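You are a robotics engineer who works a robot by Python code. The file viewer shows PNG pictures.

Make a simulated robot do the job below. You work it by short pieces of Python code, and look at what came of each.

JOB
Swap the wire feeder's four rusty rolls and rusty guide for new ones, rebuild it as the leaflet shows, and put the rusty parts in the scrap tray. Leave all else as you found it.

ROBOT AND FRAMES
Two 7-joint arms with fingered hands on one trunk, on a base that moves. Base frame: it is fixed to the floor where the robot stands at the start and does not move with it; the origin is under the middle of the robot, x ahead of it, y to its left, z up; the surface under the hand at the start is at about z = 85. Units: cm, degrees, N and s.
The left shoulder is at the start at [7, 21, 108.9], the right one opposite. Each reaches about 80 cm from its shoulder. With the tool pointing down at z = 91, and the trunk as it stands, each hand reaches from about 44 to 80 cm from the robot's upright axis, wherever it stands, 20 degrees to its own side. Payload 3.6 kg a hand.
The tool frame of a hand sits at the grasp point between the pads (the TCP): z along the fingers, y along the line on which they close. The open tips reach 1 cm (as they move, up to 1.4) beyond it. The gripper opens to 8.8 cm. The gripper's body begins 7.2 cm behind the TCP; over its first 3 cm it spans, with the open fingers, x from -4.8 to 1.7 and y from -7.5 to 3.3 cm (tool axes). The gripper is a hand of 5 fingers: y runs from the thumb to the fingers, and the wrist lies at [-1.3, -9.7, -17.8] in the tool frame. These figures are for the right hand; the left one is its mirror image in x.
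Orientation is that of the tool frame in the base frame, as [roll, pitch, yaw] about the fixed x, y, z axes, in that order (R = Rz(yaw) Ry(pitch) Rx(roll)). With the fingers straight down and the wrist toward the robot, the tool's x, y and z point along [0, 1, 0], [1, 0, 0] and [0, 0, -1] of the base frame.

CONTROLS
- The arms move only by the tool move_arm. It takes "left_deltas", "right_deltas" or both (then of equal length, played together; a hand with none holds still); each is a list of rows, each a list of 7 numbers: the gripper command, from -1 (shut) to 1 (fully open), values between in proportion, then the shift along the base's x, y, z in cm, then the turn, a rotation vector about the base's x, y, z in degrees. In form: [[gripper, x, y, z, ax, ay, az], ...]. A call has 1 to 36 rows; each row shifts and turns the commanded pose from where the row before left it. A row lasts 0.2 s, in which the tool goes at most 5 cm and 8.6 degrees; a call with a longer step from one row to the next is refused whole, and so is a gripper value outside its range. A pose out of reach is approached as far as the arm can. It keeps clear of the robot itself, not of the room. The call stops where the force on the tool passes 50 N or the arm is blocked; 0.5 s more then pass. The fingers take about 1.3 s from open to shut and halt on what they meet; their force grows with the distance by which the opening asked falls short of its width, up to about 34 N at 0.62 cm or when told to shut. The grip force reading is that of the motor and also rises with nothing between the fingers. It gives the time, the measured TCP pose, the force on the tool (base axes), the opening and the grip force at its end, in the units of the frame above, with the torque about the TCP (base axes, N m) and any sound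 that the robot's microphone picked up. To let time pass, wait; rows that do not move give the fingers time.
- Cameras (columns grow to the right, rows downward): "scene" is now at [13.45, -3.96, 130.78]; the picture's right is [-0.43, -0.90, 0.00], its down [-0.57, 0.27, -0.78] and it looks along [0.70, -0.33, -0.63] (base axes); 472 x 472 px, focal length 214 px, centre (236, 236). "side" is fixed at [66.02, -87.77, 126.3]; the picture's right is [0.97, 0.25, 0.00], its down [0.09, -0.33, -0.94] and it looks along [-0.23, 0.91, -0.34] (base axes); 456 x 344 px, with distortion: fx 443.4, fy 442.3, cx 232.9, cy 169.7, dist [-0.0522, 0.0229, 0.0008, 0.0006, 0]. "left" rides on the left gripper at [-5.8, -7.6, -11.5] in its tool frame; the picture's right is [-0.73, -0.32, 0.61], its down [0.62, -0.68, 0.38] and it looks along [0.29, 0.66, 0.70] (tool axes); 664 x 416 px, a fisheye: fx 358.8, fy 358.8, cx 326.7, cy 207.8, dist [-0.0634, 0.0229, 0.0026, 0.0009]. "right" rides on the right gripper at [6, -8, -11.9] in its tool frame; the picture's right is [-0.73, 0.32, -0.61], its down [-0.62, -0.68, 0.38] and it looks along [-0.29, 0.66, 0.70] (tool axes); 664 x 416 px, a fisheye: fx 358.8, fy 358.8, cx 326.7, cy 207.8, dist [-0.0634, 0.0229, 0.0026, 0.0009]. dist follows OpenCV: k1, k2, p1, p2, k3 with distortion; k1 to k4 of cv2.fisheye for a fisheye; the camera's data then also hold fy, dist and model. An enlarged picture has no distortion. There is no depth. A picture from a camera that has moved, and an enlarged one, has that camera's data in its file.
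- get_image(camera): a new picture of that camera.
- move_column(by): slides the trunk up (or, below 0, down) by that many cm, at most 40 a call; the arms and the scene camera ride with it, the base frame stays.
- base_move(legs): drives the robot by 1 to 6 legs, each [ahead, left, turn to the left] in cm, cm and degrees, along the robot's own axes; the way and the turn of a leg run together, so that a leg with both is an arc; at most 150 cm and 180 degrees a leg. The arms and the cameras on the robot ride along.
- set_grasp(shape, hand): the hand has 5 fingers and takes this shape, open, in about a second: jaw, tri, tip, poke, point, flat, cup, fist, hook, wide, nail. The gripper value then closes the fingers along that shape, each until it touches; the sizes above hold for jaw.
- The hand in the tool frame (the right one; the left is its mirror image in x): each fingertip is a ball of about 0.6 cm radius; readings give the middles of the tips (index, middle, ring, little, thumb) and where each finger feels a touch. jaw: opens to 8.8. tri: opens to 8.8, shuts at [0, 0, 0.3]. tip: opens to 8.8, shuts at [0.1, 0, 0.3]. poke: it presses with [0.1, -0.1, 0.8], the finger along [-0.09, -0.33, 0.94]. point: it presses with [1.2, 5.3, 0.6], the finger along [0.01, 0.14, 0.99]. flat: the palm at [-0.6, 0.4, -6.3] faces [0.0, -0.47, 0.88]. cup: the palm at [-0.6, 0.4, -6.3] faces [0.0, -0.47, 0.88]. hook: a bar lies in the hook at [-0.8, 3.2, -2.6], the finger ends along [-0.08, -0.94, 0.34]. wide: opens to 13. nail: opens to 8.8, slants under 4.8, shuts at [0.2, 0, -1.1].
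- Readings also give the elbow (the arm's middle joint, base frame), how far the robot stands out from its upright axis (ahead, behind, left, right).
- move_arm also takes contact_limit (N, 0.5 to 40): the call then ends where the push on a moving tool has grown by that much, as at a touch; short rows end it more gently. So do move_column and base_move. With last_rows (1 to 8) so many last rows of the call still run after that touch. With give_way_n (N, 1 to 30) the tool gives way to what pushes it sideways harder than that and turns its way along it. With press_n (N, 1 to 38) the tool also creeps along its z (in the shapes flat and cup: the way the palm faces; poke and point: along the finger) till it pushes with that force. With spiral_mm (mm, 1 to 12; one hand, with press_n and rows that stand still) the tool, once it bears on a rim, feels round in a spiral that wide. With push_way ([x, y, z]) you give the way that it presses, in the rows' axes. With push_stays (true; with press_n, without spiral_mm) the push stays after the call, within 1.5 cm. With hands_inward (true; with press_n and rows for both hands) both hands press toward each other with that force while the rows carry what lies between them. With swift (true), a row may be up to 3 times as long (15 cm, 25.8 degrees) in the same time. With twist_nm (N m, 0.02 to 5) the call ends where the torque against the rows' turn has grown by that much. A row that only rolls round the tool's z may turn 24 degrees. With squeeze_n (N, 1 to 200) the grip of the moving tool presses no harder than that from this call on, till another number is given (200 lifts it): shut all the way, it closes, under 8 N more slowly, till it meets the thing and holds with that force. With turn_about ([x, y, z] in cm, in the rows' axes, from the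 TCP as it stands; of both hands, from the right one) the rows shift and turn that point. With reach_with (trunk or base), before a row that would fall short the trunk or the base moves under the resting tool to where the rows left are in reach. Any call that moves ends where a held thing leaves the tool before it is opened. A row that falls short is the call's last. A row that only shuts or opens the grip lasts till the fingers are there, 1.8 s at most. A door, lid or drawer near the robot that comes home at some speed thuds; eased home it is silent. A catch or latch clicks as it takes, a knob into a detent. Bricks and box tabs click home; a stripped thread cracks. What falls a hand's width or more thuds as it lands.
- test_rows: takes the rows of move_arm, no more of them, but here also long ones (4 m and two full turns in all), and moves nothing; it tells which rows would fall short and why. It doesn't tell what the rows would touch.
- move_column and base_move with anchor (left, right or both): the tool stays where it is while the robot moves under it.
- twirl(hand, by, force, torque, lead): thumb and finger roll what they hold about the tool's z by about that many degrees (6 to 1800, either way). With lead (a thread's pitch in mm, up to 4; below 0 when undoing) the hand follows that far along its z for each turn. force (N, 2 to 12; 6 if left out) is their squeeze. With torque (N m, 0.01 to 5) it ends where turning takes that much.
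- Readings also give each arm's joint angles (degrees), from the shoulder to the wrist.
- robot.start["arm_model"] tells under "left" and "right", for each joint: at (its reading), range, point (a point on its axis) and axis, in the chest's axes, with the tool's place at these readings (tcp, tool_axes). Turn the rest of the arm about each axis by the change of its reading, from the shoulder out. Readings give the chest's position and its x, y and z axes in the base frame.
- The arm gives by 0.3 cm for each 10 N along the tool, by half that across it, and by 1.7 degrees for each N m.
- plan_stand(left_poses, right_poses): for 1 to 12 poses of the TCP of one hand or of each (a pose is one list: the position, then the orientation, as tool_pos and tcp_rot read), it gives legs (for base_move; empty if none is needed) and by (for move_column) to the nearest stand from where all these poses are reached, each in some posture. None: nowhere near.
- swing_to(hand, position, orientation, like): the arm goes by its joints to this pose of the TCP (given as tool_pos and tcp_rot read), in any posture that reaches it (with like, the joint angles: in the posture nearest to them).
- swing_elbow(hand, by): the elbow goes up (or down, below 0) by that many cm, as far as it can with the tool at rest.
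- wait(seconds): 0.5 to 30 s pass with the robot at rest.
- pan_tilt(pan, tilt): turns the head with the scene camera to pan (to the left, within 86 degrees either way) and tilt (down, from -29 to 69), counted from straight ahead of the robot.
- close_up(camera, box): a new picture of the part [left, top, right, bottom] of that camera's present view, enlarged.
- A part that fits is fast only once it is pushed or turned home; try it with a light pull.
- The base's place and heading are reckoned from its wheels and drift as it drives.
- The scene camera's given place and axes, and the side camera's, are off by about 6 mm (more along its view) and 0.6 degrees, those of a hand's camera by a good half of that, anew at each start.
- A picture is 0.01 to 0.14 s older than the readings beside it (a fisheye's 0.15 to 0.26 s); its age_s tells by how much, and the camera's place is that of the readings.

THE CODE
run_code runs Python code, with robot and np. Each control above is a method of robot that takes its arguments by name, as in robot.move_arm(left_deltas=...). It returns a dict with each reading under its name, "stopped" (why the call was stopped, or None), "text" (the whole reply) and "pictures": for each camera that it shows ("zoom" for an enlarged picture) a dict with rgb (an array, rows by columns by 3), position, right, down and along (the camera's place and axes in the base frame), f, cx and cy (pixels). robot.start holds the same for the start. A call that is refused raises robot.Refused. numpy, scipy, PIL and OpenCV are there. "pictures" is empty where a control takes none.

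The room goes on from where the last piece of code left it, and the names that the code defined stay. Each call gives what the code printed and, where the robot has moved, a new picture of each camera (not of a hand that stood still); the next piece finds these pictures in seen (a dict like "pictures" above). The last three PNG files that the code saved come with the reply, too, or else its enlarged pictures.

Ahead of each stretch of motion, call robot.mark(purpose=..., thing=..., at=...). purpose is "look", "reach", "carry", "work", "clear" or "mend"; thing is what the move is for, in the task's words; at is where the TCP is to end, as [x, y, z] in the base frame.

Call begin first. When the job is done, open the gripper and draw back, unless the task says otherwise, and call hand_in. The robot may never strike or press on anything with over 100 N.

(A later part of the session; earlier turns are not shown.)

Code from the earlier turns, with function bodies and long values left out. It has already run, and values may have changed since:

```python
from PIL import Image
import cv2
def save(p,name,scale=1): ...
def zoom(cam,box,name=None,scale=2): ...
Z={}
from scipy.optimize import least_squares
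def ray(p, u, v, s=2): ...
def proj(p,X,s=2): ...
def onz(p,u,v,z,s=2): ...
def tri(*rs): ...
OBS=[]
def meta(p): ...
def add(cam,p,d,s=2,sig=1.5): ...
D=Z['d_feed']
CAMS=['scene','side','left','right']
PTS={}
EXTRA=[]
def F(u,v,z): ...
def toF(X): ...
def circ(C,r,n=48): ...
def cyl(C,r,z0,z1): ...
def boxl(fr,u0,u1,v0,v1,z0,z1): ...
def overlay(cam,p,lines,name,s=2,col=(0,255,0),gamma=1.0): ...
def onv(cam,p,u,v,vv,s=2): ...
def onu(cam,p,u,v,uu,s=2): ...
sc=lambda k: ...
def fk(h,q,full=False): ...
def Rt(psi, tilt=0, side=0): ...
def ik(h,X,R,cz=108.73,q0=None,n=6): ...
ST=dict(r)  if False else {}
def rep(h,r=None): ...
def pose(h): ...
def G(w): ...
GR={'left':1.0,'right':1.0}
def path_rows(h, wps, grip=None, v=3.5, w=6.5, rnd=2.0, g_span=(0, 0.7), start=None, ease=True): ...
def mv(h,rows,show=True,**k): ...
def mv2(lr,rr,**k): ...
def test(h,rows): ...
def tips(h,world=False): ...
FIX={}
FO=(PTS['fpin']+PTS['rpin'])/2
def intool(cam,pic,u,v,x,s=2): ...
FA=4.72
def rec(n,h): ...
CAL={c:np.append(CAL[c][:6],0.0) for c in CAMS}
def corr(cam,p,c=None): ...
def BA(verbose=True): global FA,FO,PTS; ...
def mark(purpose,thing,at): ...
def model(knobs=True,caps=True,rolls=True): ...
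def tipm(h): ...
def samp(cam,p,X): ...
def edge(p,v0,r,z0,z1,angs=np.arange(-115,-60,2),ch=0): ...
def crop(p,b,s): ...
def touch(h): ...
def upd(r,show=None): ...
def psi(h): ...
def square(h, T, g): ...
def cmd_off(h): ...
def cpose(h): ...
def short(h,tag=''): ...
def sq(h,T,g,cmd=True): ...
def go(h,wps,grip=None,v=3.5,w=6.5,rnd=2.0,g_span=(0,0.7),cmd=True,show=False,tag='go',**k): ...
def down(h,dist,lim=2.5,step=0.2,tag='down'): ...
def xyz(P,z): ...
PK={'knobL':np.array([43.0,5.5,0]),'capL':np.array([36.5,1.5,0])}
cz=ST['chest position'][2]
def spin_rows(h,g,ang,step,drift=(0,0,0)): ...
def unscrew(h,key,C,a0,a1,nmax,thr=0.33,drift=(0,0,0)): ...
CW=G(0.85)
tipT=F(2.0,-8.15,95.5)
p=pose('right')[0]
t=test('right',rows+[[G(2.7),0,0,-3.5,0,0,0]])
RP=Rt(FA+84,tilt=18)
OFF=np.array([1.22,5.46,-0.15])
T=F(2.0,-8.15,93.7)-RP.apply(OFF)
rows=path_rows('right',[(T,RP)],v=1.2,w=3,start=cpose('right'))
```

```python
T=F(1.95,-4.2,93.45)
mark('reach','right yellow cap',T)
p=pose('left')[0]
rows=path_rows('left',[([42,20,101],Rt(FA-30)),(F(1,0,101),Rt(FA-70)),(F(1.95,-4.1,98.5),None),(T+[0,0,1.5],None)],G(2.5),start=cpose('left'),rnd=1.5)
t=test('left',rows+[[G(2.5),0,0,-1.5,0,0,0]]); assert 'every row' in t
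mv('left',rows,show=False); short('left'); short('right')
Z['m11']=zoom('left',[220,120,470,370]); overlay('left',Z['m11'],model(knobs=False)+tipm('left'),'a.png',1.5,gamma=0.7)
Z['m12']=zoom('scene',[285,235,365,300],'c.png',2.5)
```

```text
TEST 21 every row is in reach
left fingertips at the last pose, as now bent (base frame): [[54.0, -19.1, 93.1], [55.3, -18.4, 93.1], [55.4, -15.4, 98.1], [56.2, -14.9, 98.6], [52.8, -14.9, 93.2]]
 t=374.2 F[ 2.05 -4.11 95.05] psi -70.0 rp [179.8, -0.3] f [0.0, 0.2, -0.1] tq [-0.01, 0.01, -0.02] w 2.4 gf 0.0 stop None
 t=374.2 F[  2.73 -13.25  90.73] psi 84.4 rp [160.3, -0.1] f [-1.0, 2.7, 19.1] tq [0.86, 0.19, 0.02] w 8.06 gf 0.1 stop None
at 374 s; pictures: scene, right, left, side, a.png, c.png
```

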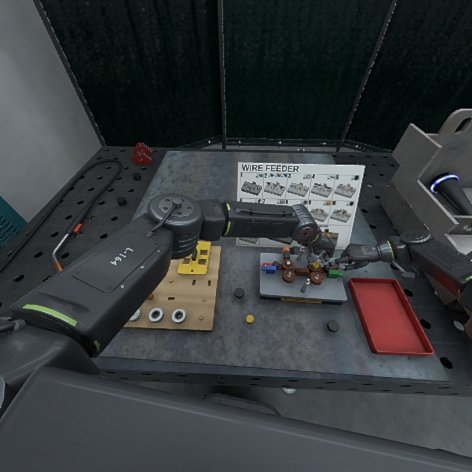

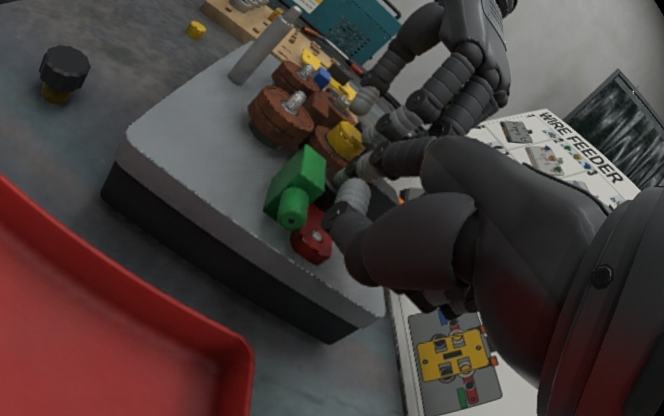

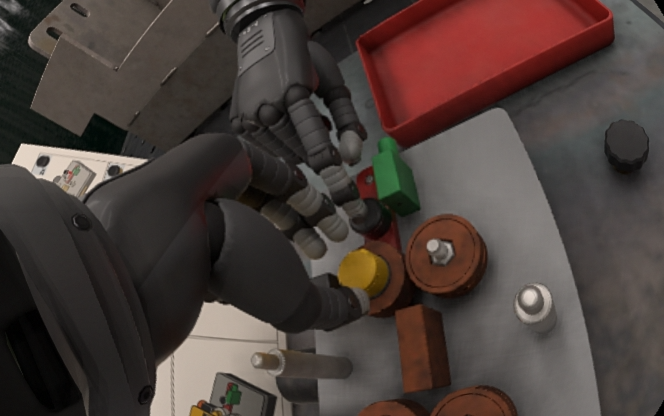

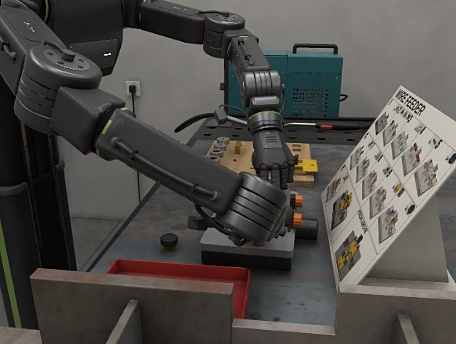

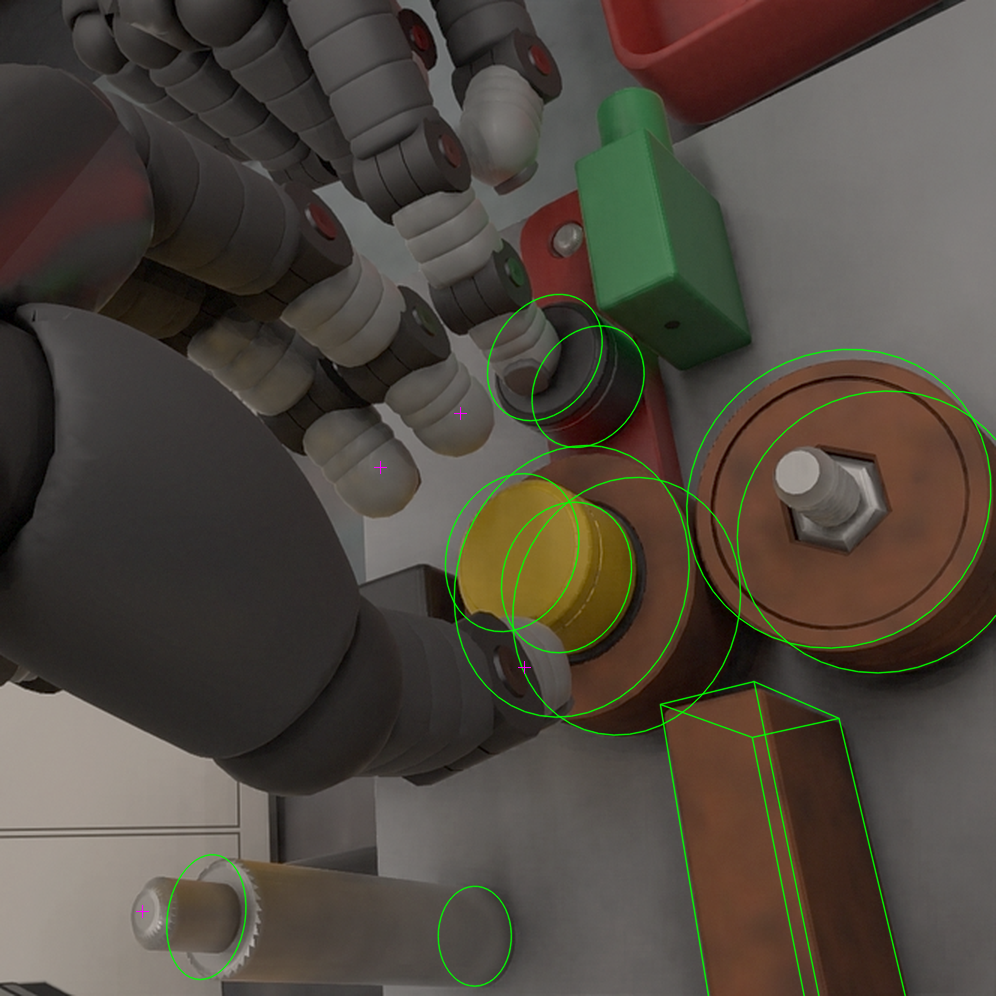

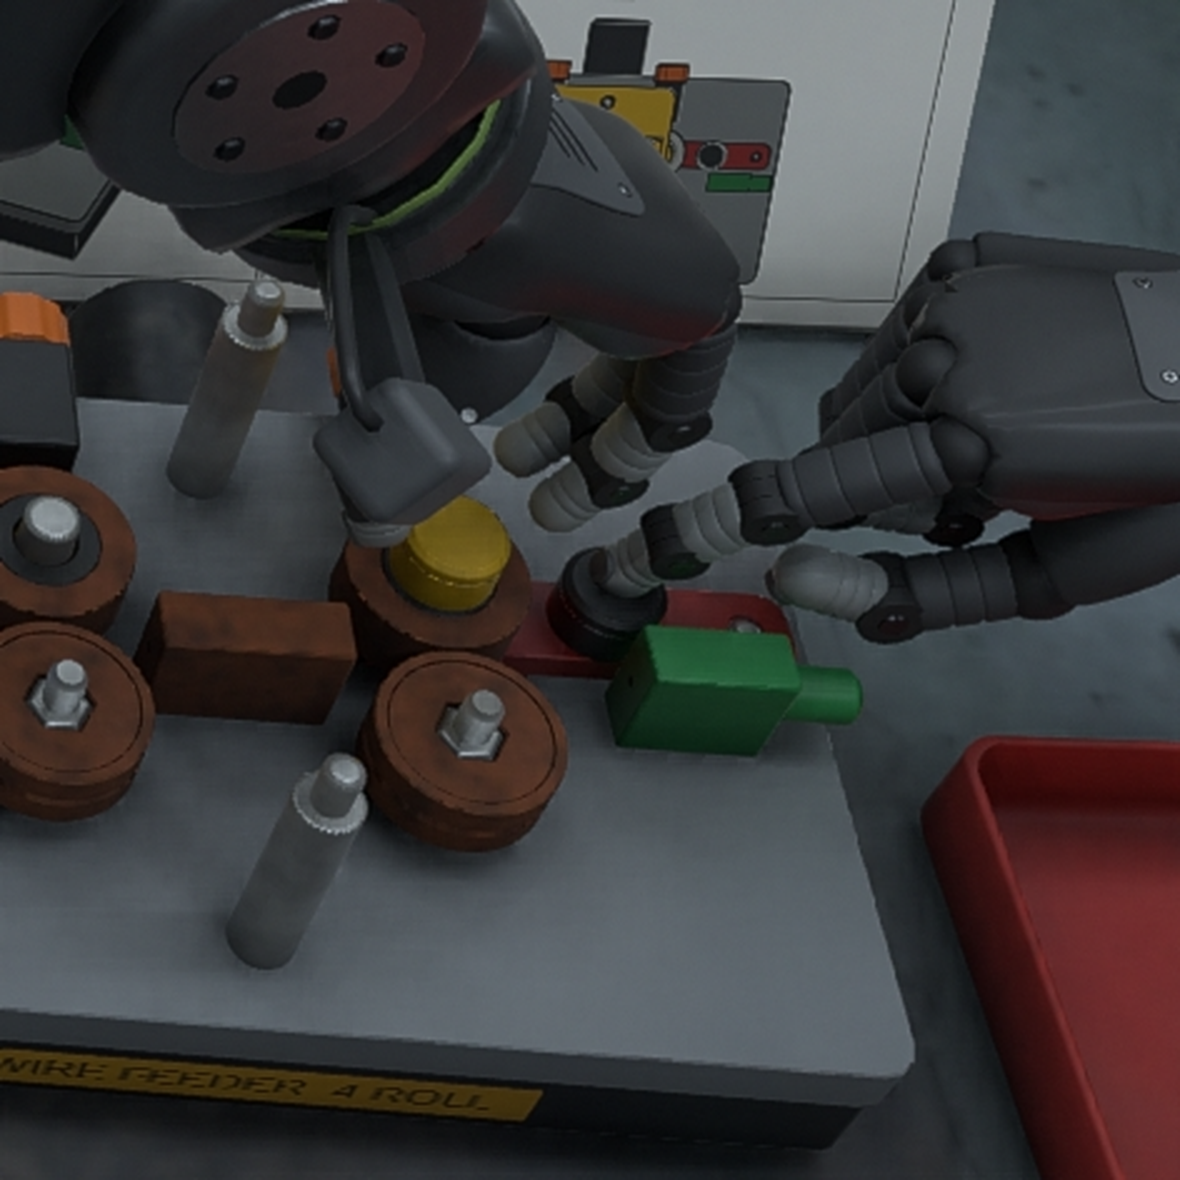

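```python
d=F(1.9,-4.17,93.5)-pose('left')[0]
mv('left',[[G(2.5),*map(float,d*w),0,0,0] for w in (0.4,0.4,0.2)],contact_limit=5,show=False); short('left','down')
assert not ST['stopped']
mv('left',[[CW,0,0,0,0,0,0]]*2,squeeze_n=20,show=False); short('left','grip'); touch('left'); rec('capR_l','left')
Z['capR2']=zoom('left',[250,150,470,370],'a.png',1.5)
mark('work','right yellow cap',pose('left')[0]+[0,0,1.3])
mv('left',[[CW,0,0,0.13,0,0,0]]*8,contact_limit=18,show=False); short('left','pull'); touch('left'); short('right')
Z['capR3']=zoom('left',[250,150,470,370],'b.png',1.5)
Z['m13']=zoom('right',[220,90,400,290],'c.png',1.5)
```

```text
down t=375.5 F[ 1.92 -4.41 93.41] psi -70.0 rp [179.8, -0.3] f [-0.1, -0.3, 0.0] tq [-0.01, 0.0, 0.02] w 2.4 gf 0.1 stop None
grip t=376.9 F[ 1.89 -4.36 93.43] psi -70.0 rp [179.7, -0.3] f [-0.7, 0.8, 0.1] tq [0.01, 0.01, -0.01] w 1.42 gf 13.0 stop None
tips [[-0.73, 1.22, 0.42], [0.68, 1.3, 0.35], [0.03, -1.46, 0.23]] touch [[-0.44, 0.94, 0.25], [0.52, 0.92, 0.3], None, None, [-0.06, -1.31, 0.28]]
pull t=378.9 F[ 1.83 -4.24 94.32] psi -70.0 rp [179.7, -0.4] f [-0.1, -0.6, 0.2] tq [0.01, -0.04, 0.0] w 1.21 gf 19.7 stop None
   | heard: pop
tips [[-0.85, 1.22, 0.29], [0.64, 1.21, 0.32], [0.03, -1.45, 0.2]] touch [[-0.85, 0.97, 0.37], [0.37, 1.0, 0.39], None, None, [-0.06, -1.03, 0.11]]
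 t=378.9 F[  2.68 -13.33  90.64] psi 84.3 rp [160.3, -0.1] f [-0.6, 1.5, 18.2] tq [0.93, 0.23, 0.05] w 8.05 gf 0.0 stop None
   | heard: pop
at 379 s; pictures: scene, left, side, a.png, b.png, c.png
```

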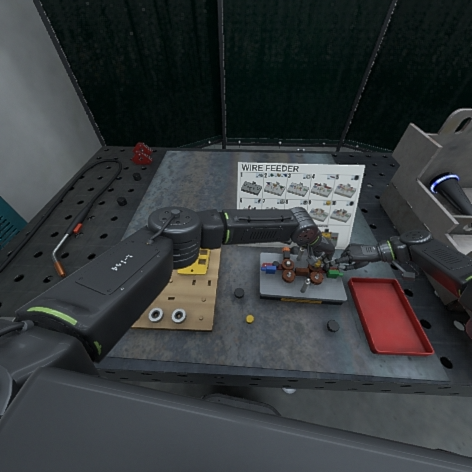

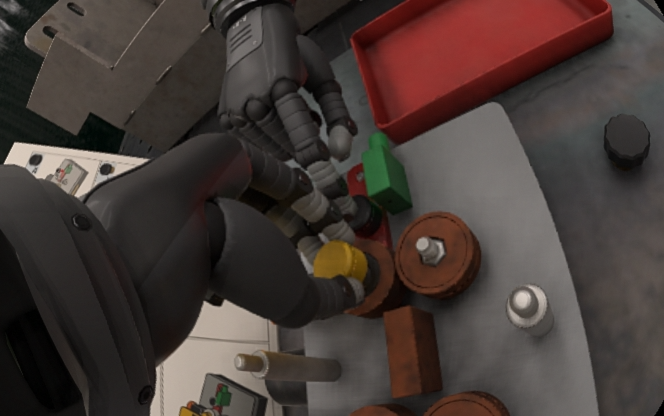

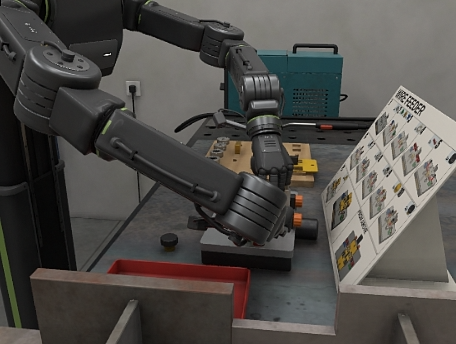

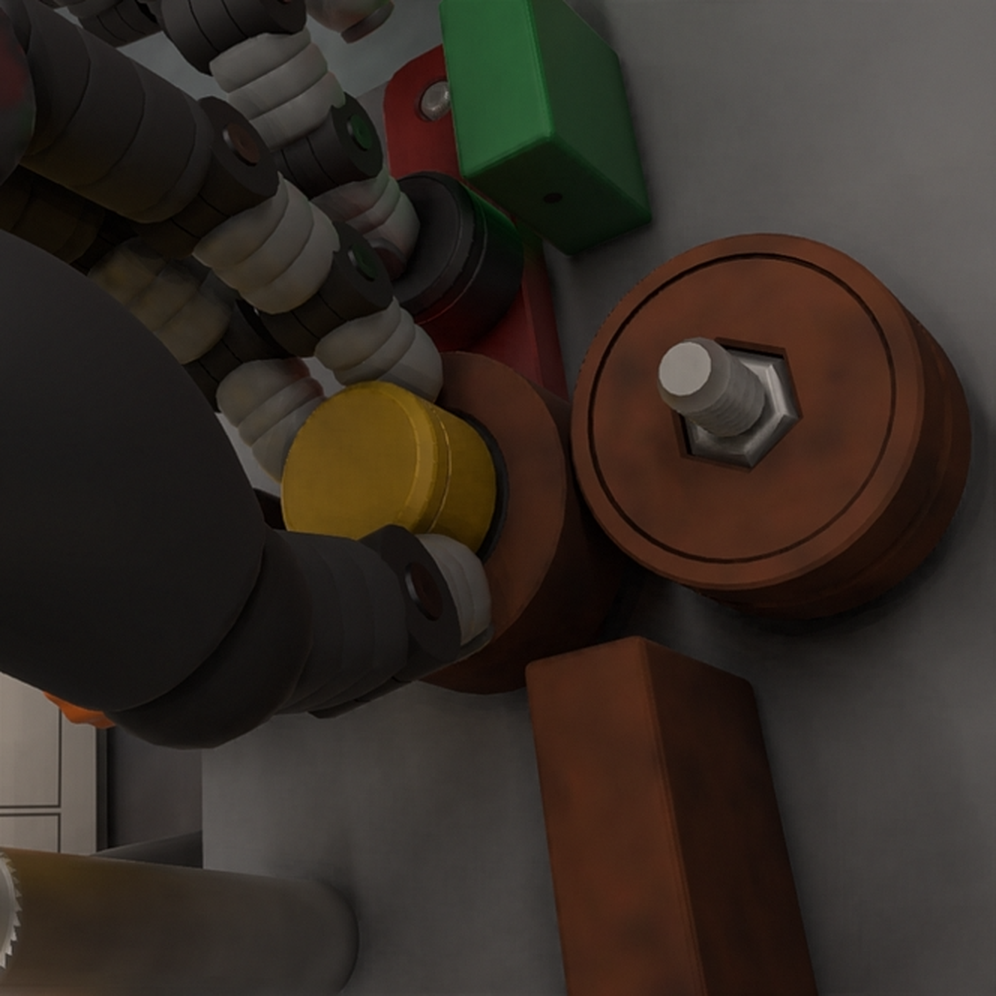

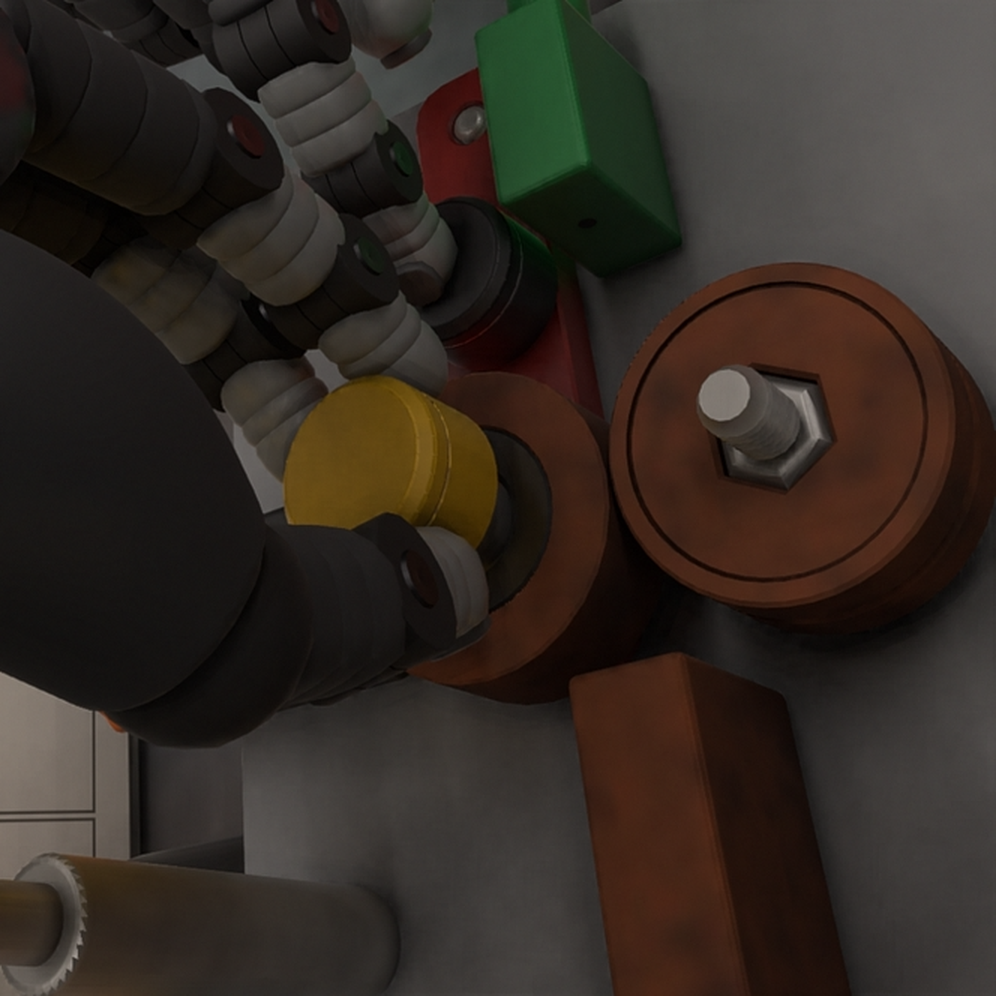

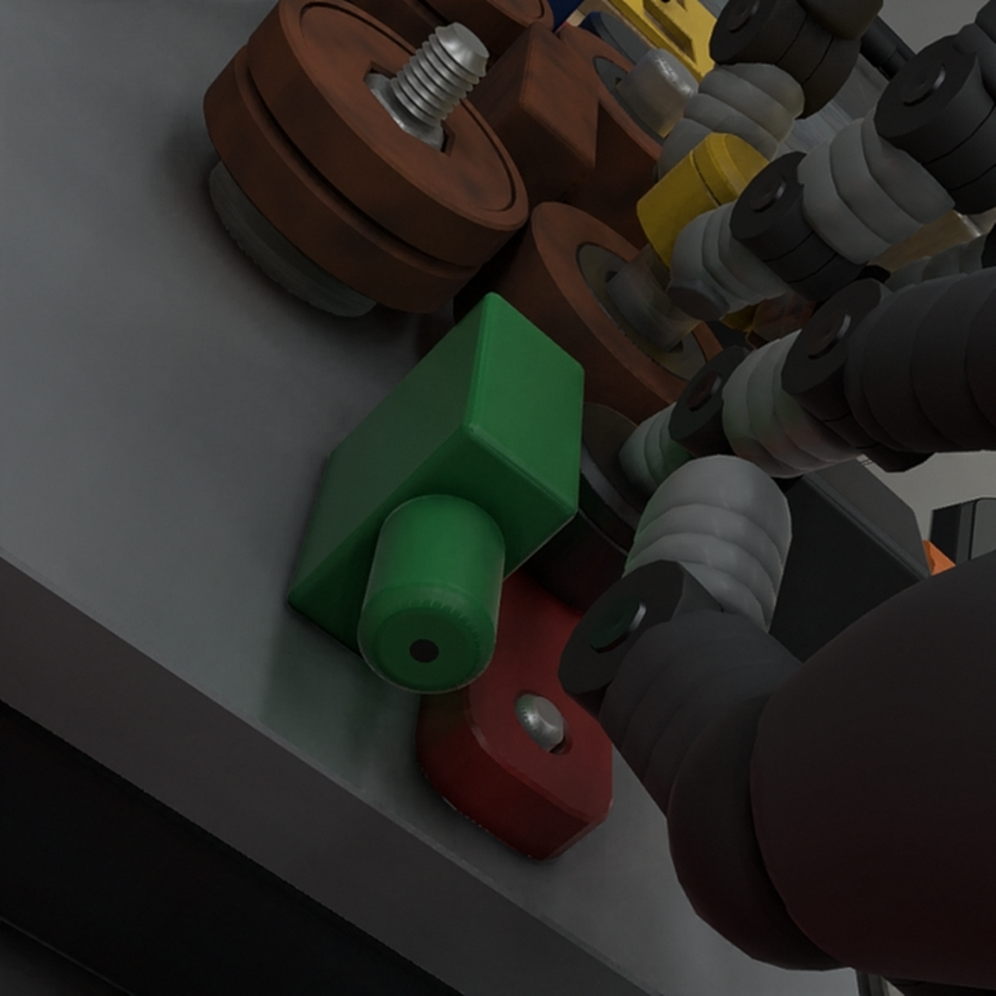

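```python
PK['capR']=np.array([36.0,-7,0])
mark('carry','right yellow cap',xyz(PK['capR'],86.6))
p=pose('left')[0]
go('left',[(xyz(p,99.5),None),(F(-4,-1,99.5),Rt(FA-65)),(xyz(PK['capR'],95),None),(xyz(PK['capR'],87.4),None)],rnd=1.5)
down('left',1.8); touch('left'); rec('capR_park','left')
Z['pk3']=zoom('left',[250,150,470,370],'a.png',1.5)
assert ST['stopped'] and pose('left')[0][2]<86.9
mark('clear','right yellow cap',[37.0,33.2,97])
mv('left',[[G(3.0),0,0,0,0,0,0]],show=False)
p=pose('left')[0]
lr=path_rows('left',[(p+[0,0,8],None),([37.5,18,98],Rt(-20)),([37.0,33.2,96],Rt(7.7))],G(2.6),start=cpose('left'))
q,Rq=cpose('right')
rr=path_rows('right',[(q+[0,0,3],None),(F(2,-10,100),Rt(FA+70,8)),(F(2,-6,101),Rt(FA+62))],1.0,start=(q,Rq),v=2.5,w=5,rnd=1.0)
test('left',lr); test('right',rr)
mv2(lr,rr)
upd(robot.set_grasp(shape='tri',hand='right')); GR['right']=1.0
Z['d5']=zoom('side',[215,165,300,250],'b.png',2.5)
Z['r5']=zoom('right',[120,100,380,400],'c.png',2)
```

```text
go t=381.7 F[-14.91   7.29  87.3 ] psi -65.1 rp [180.0, 0.2] f [-0.7, -0.5, -1.1] tq [0.02, -0.04, 0.02] w 1.15 gf 17.7 stop None
down t=383.6 F[-14.85   7.22  86.42] psi -65.1 rp [180.0, 0.2] f [0.9, 0.0, -0.1] tq [0.02, 0.01, 0.03] w 1.17 gf 20.0 stop stopped in row 7 (left hand): the force on the tool changed by as much as was asked; the commanded pose now lies on the row's line, as far along as the tool got
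tips [[-0.76, 1.28, 0.37], [0.78, 1.09, 0.34], [-0.07, -1.43, 0.2]] touch [[-0.66, 0.97, 0.4], [0.61, 0.98, 0.32], None, None, [-0.12, -0.92, 0.22]]
TEST 16 every row is in reach
left fingertips at the last pose, as now bent (base frame): [[39.2, 32.8, 95.7], [39.0, 34.1, 95.7], [36.0, 35.2, 100.8], [35.9, 36.0, 101.3], [34.8, 32.9, 95.7]]
TEST 10 every row is in reach
right fingertips at the last pose, as now bent (base frame): [[55.0, -13.4, 100.9], [54.5, -19.5, 105.8], [55.6, -20.2, 106.3], [56.5, -20.7, 106.6], [53.6, -15.8, 103.2]]
t=389.5 left pos [37.06 33.09 96.04] F[-10.27  46.99] rot [179.7, 0.3, 97.9] f [0.0, 0.2, 0.2] tq [0.01, -0.01, 0.05] w 2.75 gf 0.1 q [60.0, 91.6, -95.6, 137.2, 21.7, -52.5, 81.3] stop=None
t=389.5 right pos [ 53.67 -18.81 101.11] F[ 1.72 -6.17] rot [-179.0, -0.4, 156.9] f [0.3, 0.3, 0.1] tq [0.0, 0.03, 0.01] w 8.05 gf 0.0 q [91.4, 52.4, -108.2, 92.7, 113.5, -42.4, -39.7] stop=None
   | left joints allow a turn about the tool's z of: [30.0, -30.0]
   | right joints allow a turn about the tool's z of: [20.0, -60.0]
at 391 s; pictures: scene, right, left, side, a.png, b.png, c.png
```

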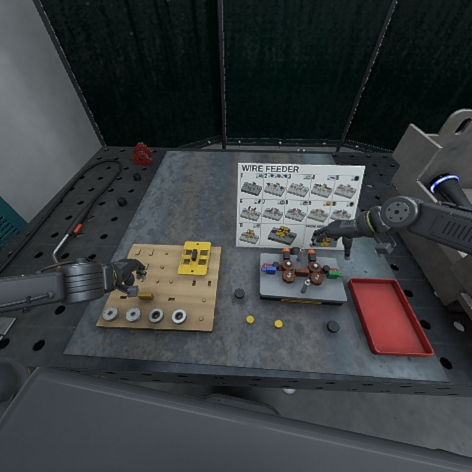

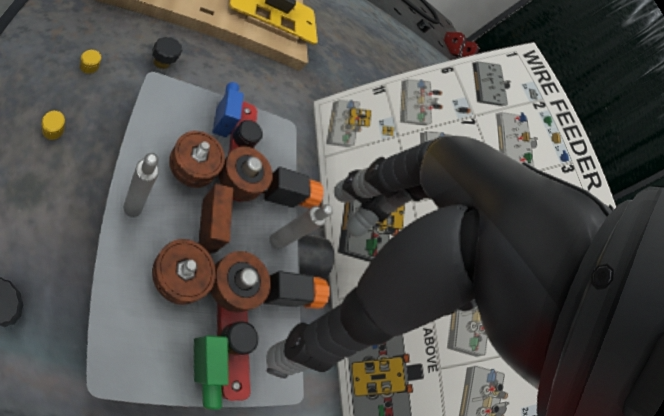

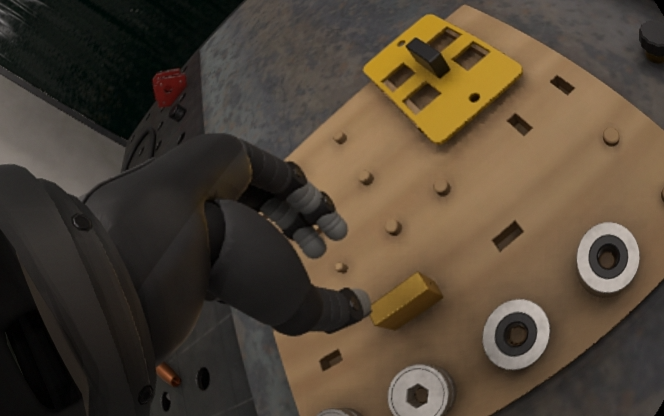

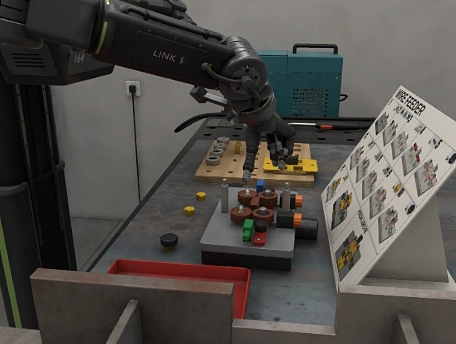

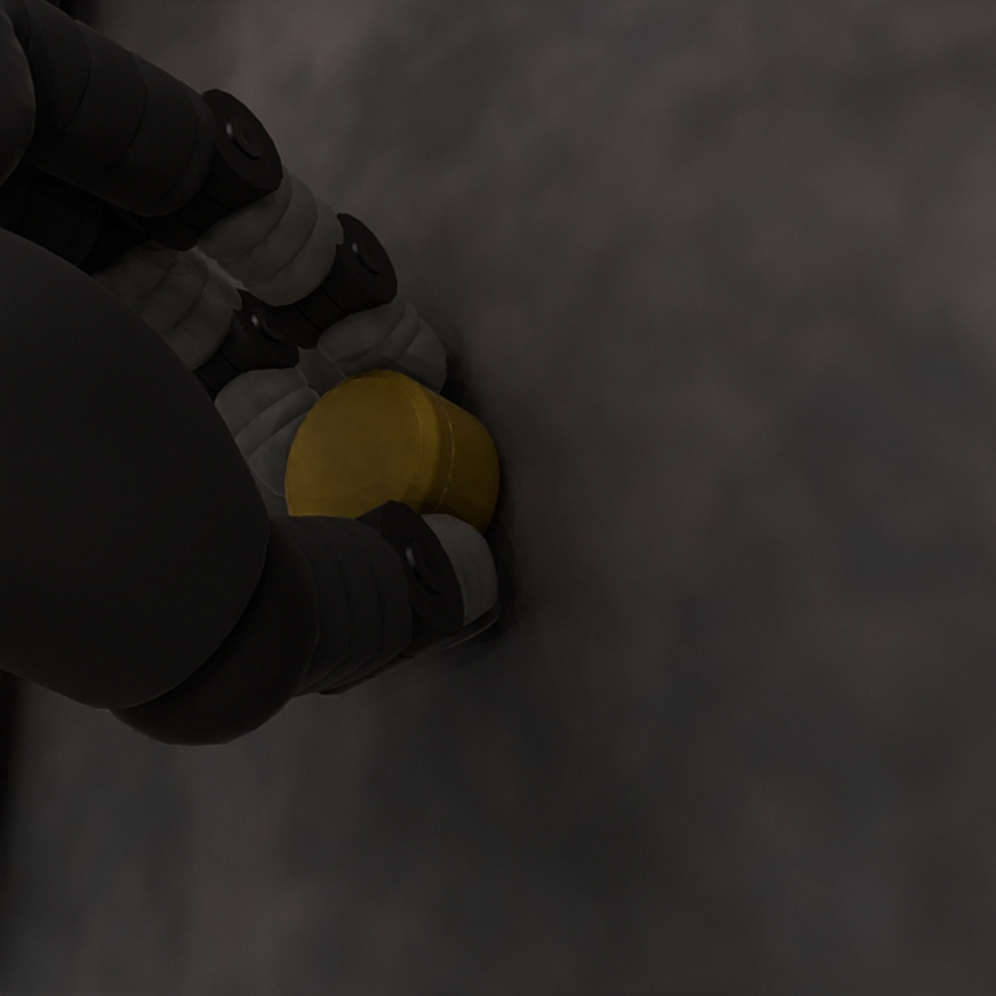

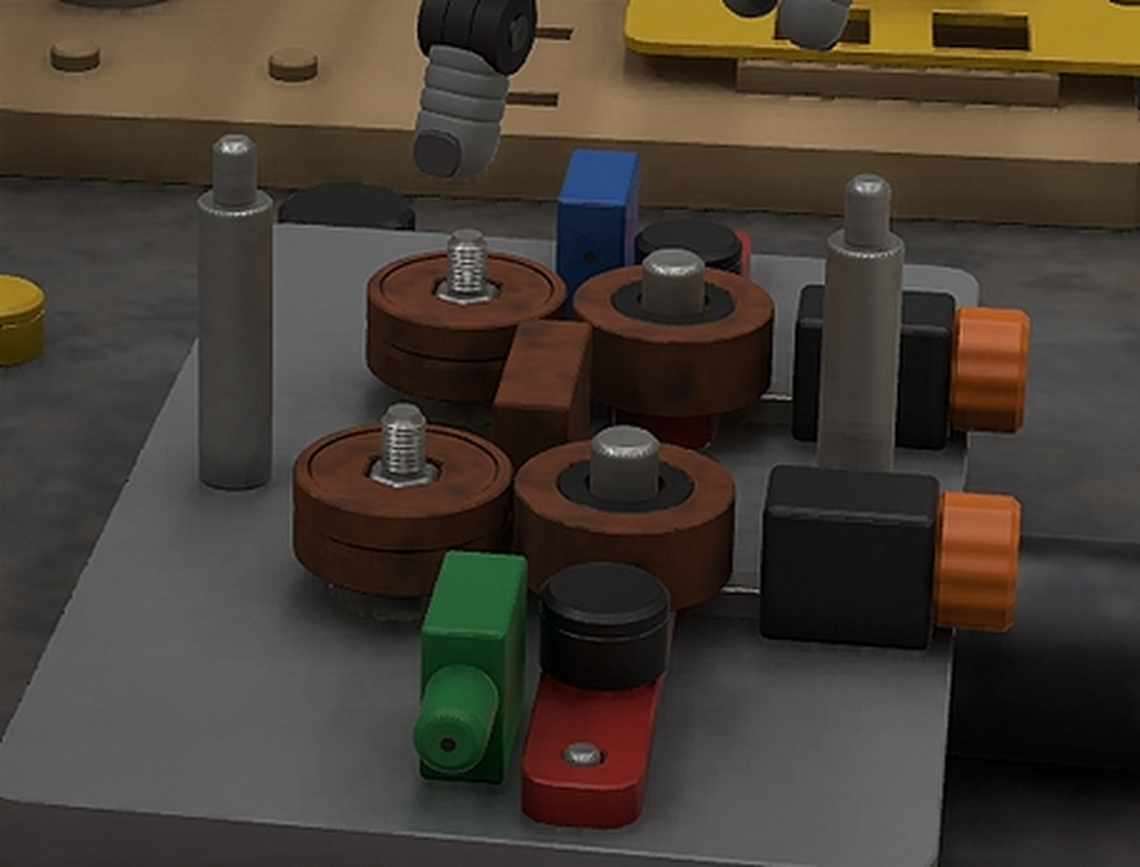

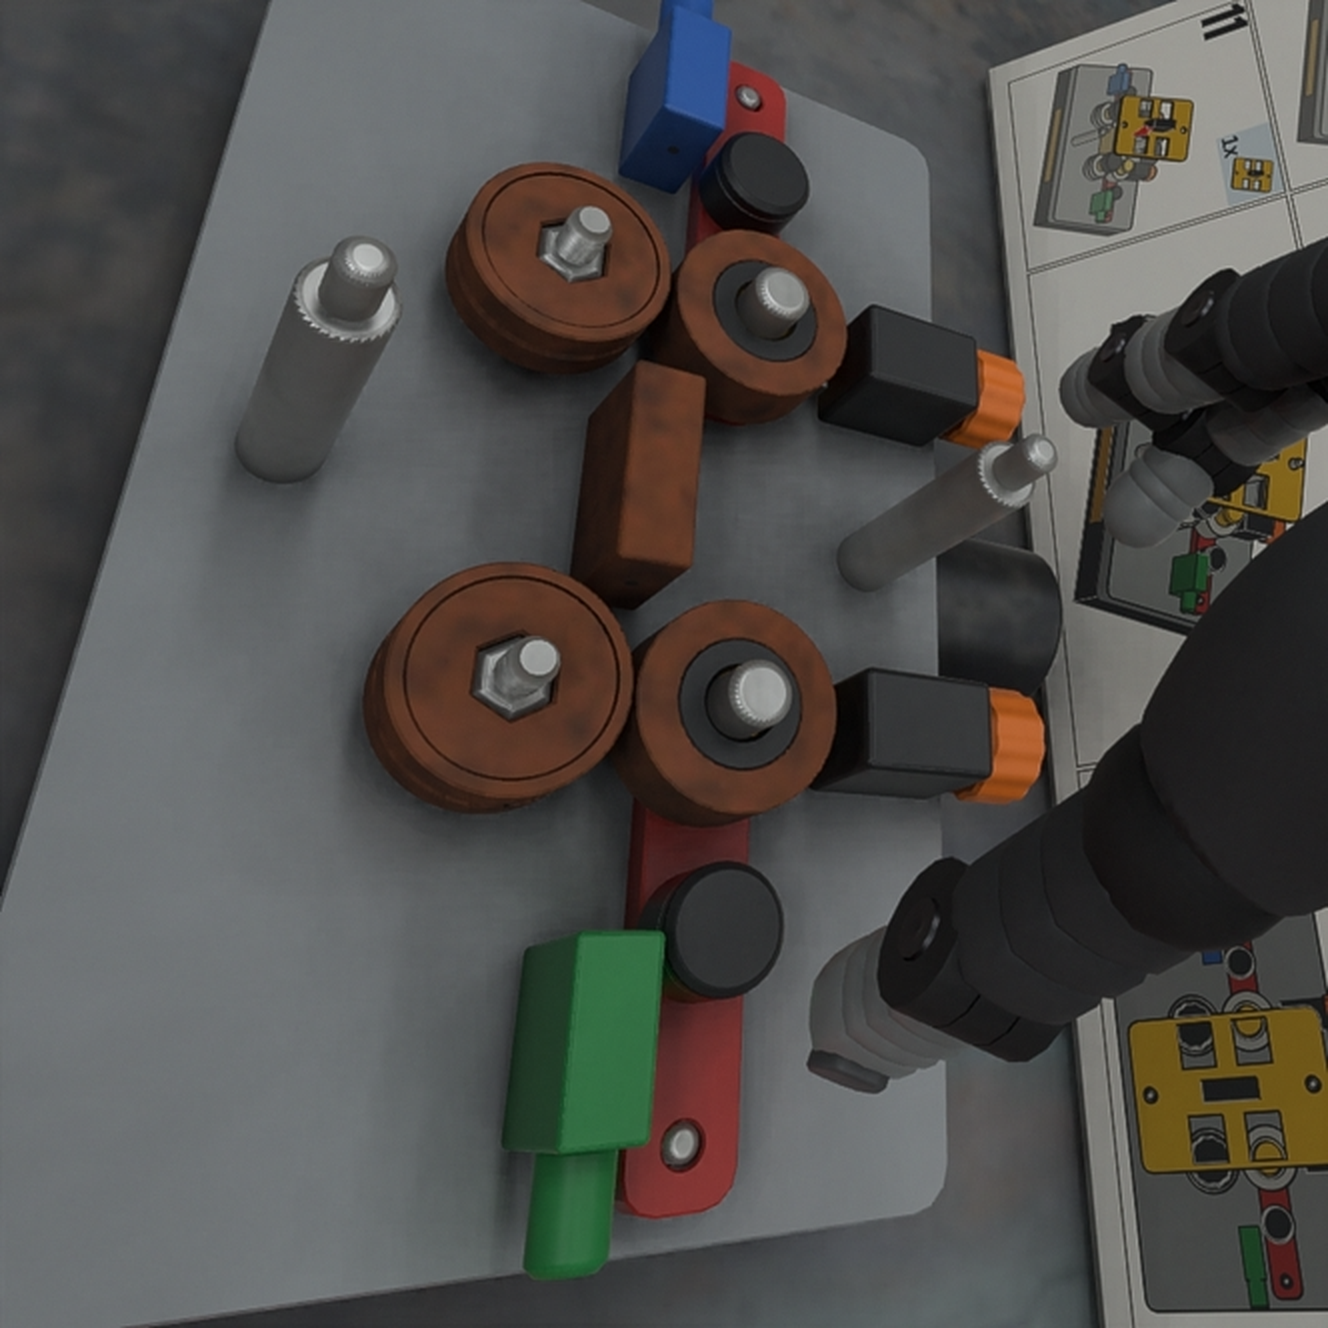

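```python
add('right',Z['r5'],dict(fpin=(367,258),rpin=(1040,453),lap=(749,96),rap=(682,1143),lbc=(764,175),rbc=(729,928),studL=(591,220),studR=(539,657),axL=(784,292),axR=(762,692)))
add('right',Z['knR0'],dict(fpin=(676,722),rpin=(1057,164),lbc=(403,58),studL=(468,347),axL=(637,207)),sig=2)
add('right',Z['capR0'],dict(studR=(244,474)),s=1.5,sig=2)
add('left',Z['capR2'],dict(studR=(684,367)),s=1.5,sig=2)
add('left',Z['m11'],dict(studR=(797,471),rpin=(147,913)),s=1.5,sig=2)
add('side',Z['d5'],dict(studL=(467,236),studR=(404,411),axL=(673,261),axR=(625,439),fpin=(234,143),rpin=(869,182),rbc=(606,587),lbc=(688,238)),s=2.5,sig=2)
OBS[:]=[o for o in OBS if o[2]!='t1i']
add('right',Z['r3'],dict(t3m=(1172,305)),sig=5)
def BA(verbose=True):
    global PTS,FO,FA
    fixed=FIX
    cnt={}
    for o in OBS: cnt[o[2]]=cnt.get(o[2],0)+1
    names=sorted(n for n,c in cnt.items() if c>=2 and n not in fixed)
    obs=[o for o in OBS if o[2] in names or o[2] in fixed]
    X0=[PTS[n] if n in PTS else tri(*[ray(corr(o[0],o[1]),o[3],o[4],o[5]) for o in obs if o[2]==n])[0] for n in names]
    groups={}
    for o in obs: groups.setdefault((o[0],)+tuple(np.round(o[1]['position'],3))+tuple(np.round(o[1]['along'],4)),[]).append(o)
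    gl=list(groups.values()); ng=len(gl)
    sub=[]
    for g in gl:
        d={}
        for o in g: d.setdefault(id(o[1]),[]).append(o)
        sub.append([(v[0][0],v[0][1],v[0][5],[o[2] for o in v],np.array([[o[3],o[4]] for o in v]),np.array([[o[6]] for o in v])) for v in d.values()])
    def unpack(x):
        cal={c:x[7*i:7*i+7] for i,c in enumerate(CAMS)}
        P=dict(zip(names,x[28+6*ng:].reshape(-1,3))); P.update(fixed); return cal,P,x[28:28+6*ng].reshape(-1,6)
    def f(x):
        cal,P,gr=unpack(x); r=[]
        for ss,e in zip(sub,gr):
            for cam,m,s,ns,uv0,sg in ss:
                c=cal[cam].copy(); c[:6]+=e
                r.append(((proj(corr(cam,m,c),[P[n] for n in ns],s)-uv0)/sg).ravel())
            r.append(e/(0.005 if cam=='side' else np.array([.08,.08,.08,.2,.2,.2])))
        for c in CAMS:
            sp=0.5 if c in('scene','side') else 0.3
            r.append(cal[c]/np.array([sp,sp,sp*2,sp,sp,sp,0.7]))
        for e in EXTRA: r.append(np.atleast_1d(e(cal,P)))
        return np.concatenate(r)
    x0=np.concatenate([np.concatenate([CAL[c] for c in CAMS]),np.zeros(6*ng),np.ravel(X0)])
    s=least_squares(f,x0,loss='soft_l1',f_scale=2,max_nfev=10)
    cal,P,gr=unpack(s.x); CAL.update({c:v.copy() for c,v in cal.items()}); PTS=P
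    FO=(P['fpin']+P['rpin'])/2; d=P['lap']-P['rap']; FA=np.degrees(np.arctan2(d[1],d[0]))-90
    if verbose:
        print('rms',np.sqrt(np.mean(s.fun**2)),'FO',FO,'FA',FA)
        for c in CAMS: print(c,CAL[c])
    return P
P=BA()
for n in ['studL','studR','axL','axR','lbc','rbc','lap','rap','fpin','rpin','ycL','ycR','knR','P2','gTfr']: print(n,P[n],toF(P[n]))
def warp_side(p,box,s=6):
    # resample a side zoom into the common pixel grid of the side camera
    u,v=np.meshgrid(np.arange(box[0],box[2],1/s),np.arange(box[1],box[3],1/s))
    x=(u-232.9)/443.4; y=(v-169.7)/443.4
    return cv2.remap(p['rgb'].astype(np.uint8),(x*p['f']+p['cx']).astype(np.float32),(y*p['f']+p['cy']).astype(np.float32),cv2.INTER_CUBIC)
a=np.hstack([warp_side(p,(245,215,275,250),14) for p in (D,Z['m3'],Z['d5'])]); Image.fromarray((255*(a/255.)**0.6).astype(np.uint8)).save('a.png')
overlay('side',Z['d5'],cyl(F(2,8,0),1.1,90.8,92.15)+cyl(F(2,-8,0),1.1,90.8,92.15),'b.png',2.5,gamma=0.6)
```

```text
rms 0.6020008860781417 FO [ 51.4  -12.83  96.77] FA 4.948336345054372
scene [-0.25  0.01 -1.   -0.57  0.25 -0.12 -0.67]
side [ 0.24 -0.05  0.6   0.22  0.11 -0.22 -0.64]
left [-0.06  0.34 -1.24  0.22  0.02  0.44 -0.15]
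right [-0.46 -0.02 -0.02  0.48  0.33 -0.12  0.11]
studL [49.03 -8.84 93.52] [-2.01  4.19 93.52]
studR [ 49.8  -17.15  93.52] [-1.96 -4.16 93.52]
axL [53.05 -8.48 93.26] [ 2.02  4.2  93.26]
axR [ 53.69 -16.86  93.32] [ 1.94 -4.21 93.32]
lbc [52.69 -4.67 92.2 ] [ 1.99  8.02 92.2 ]
rbc [ 54.11 -20.6   92.23] [ 2.04 -7.97 92.23]
lap [52.44 -1.5  90.89] [ 2.01 11.21 90.89]
rap [ 54.37 -23.78  90.96] [  2.01 -11.16  90.96]
fpin [ 45.64 -13.35  96.78] [-5.78 -0.02 96.78]
rpin [ 57.15 -12.32  96.75] [ 5.78  0.02 96.75]
ycL [53.   -8.49 93.83] [ 1.97  4.19 93.83]
ycR [ 53.77 -16.84  93.81] [ 2.01 -4.2  93.81]
knR [ 49.77 -17.2   94.92] [-2.   -4.2  94.92]
P2 [32.76 21.21 88.75] [-15.63  35.53  88.75]
gTfr [36.43 31.24 89.88] [-11.11  45.2   89.88]
at 391 s; pictures: a.png, b.png
```

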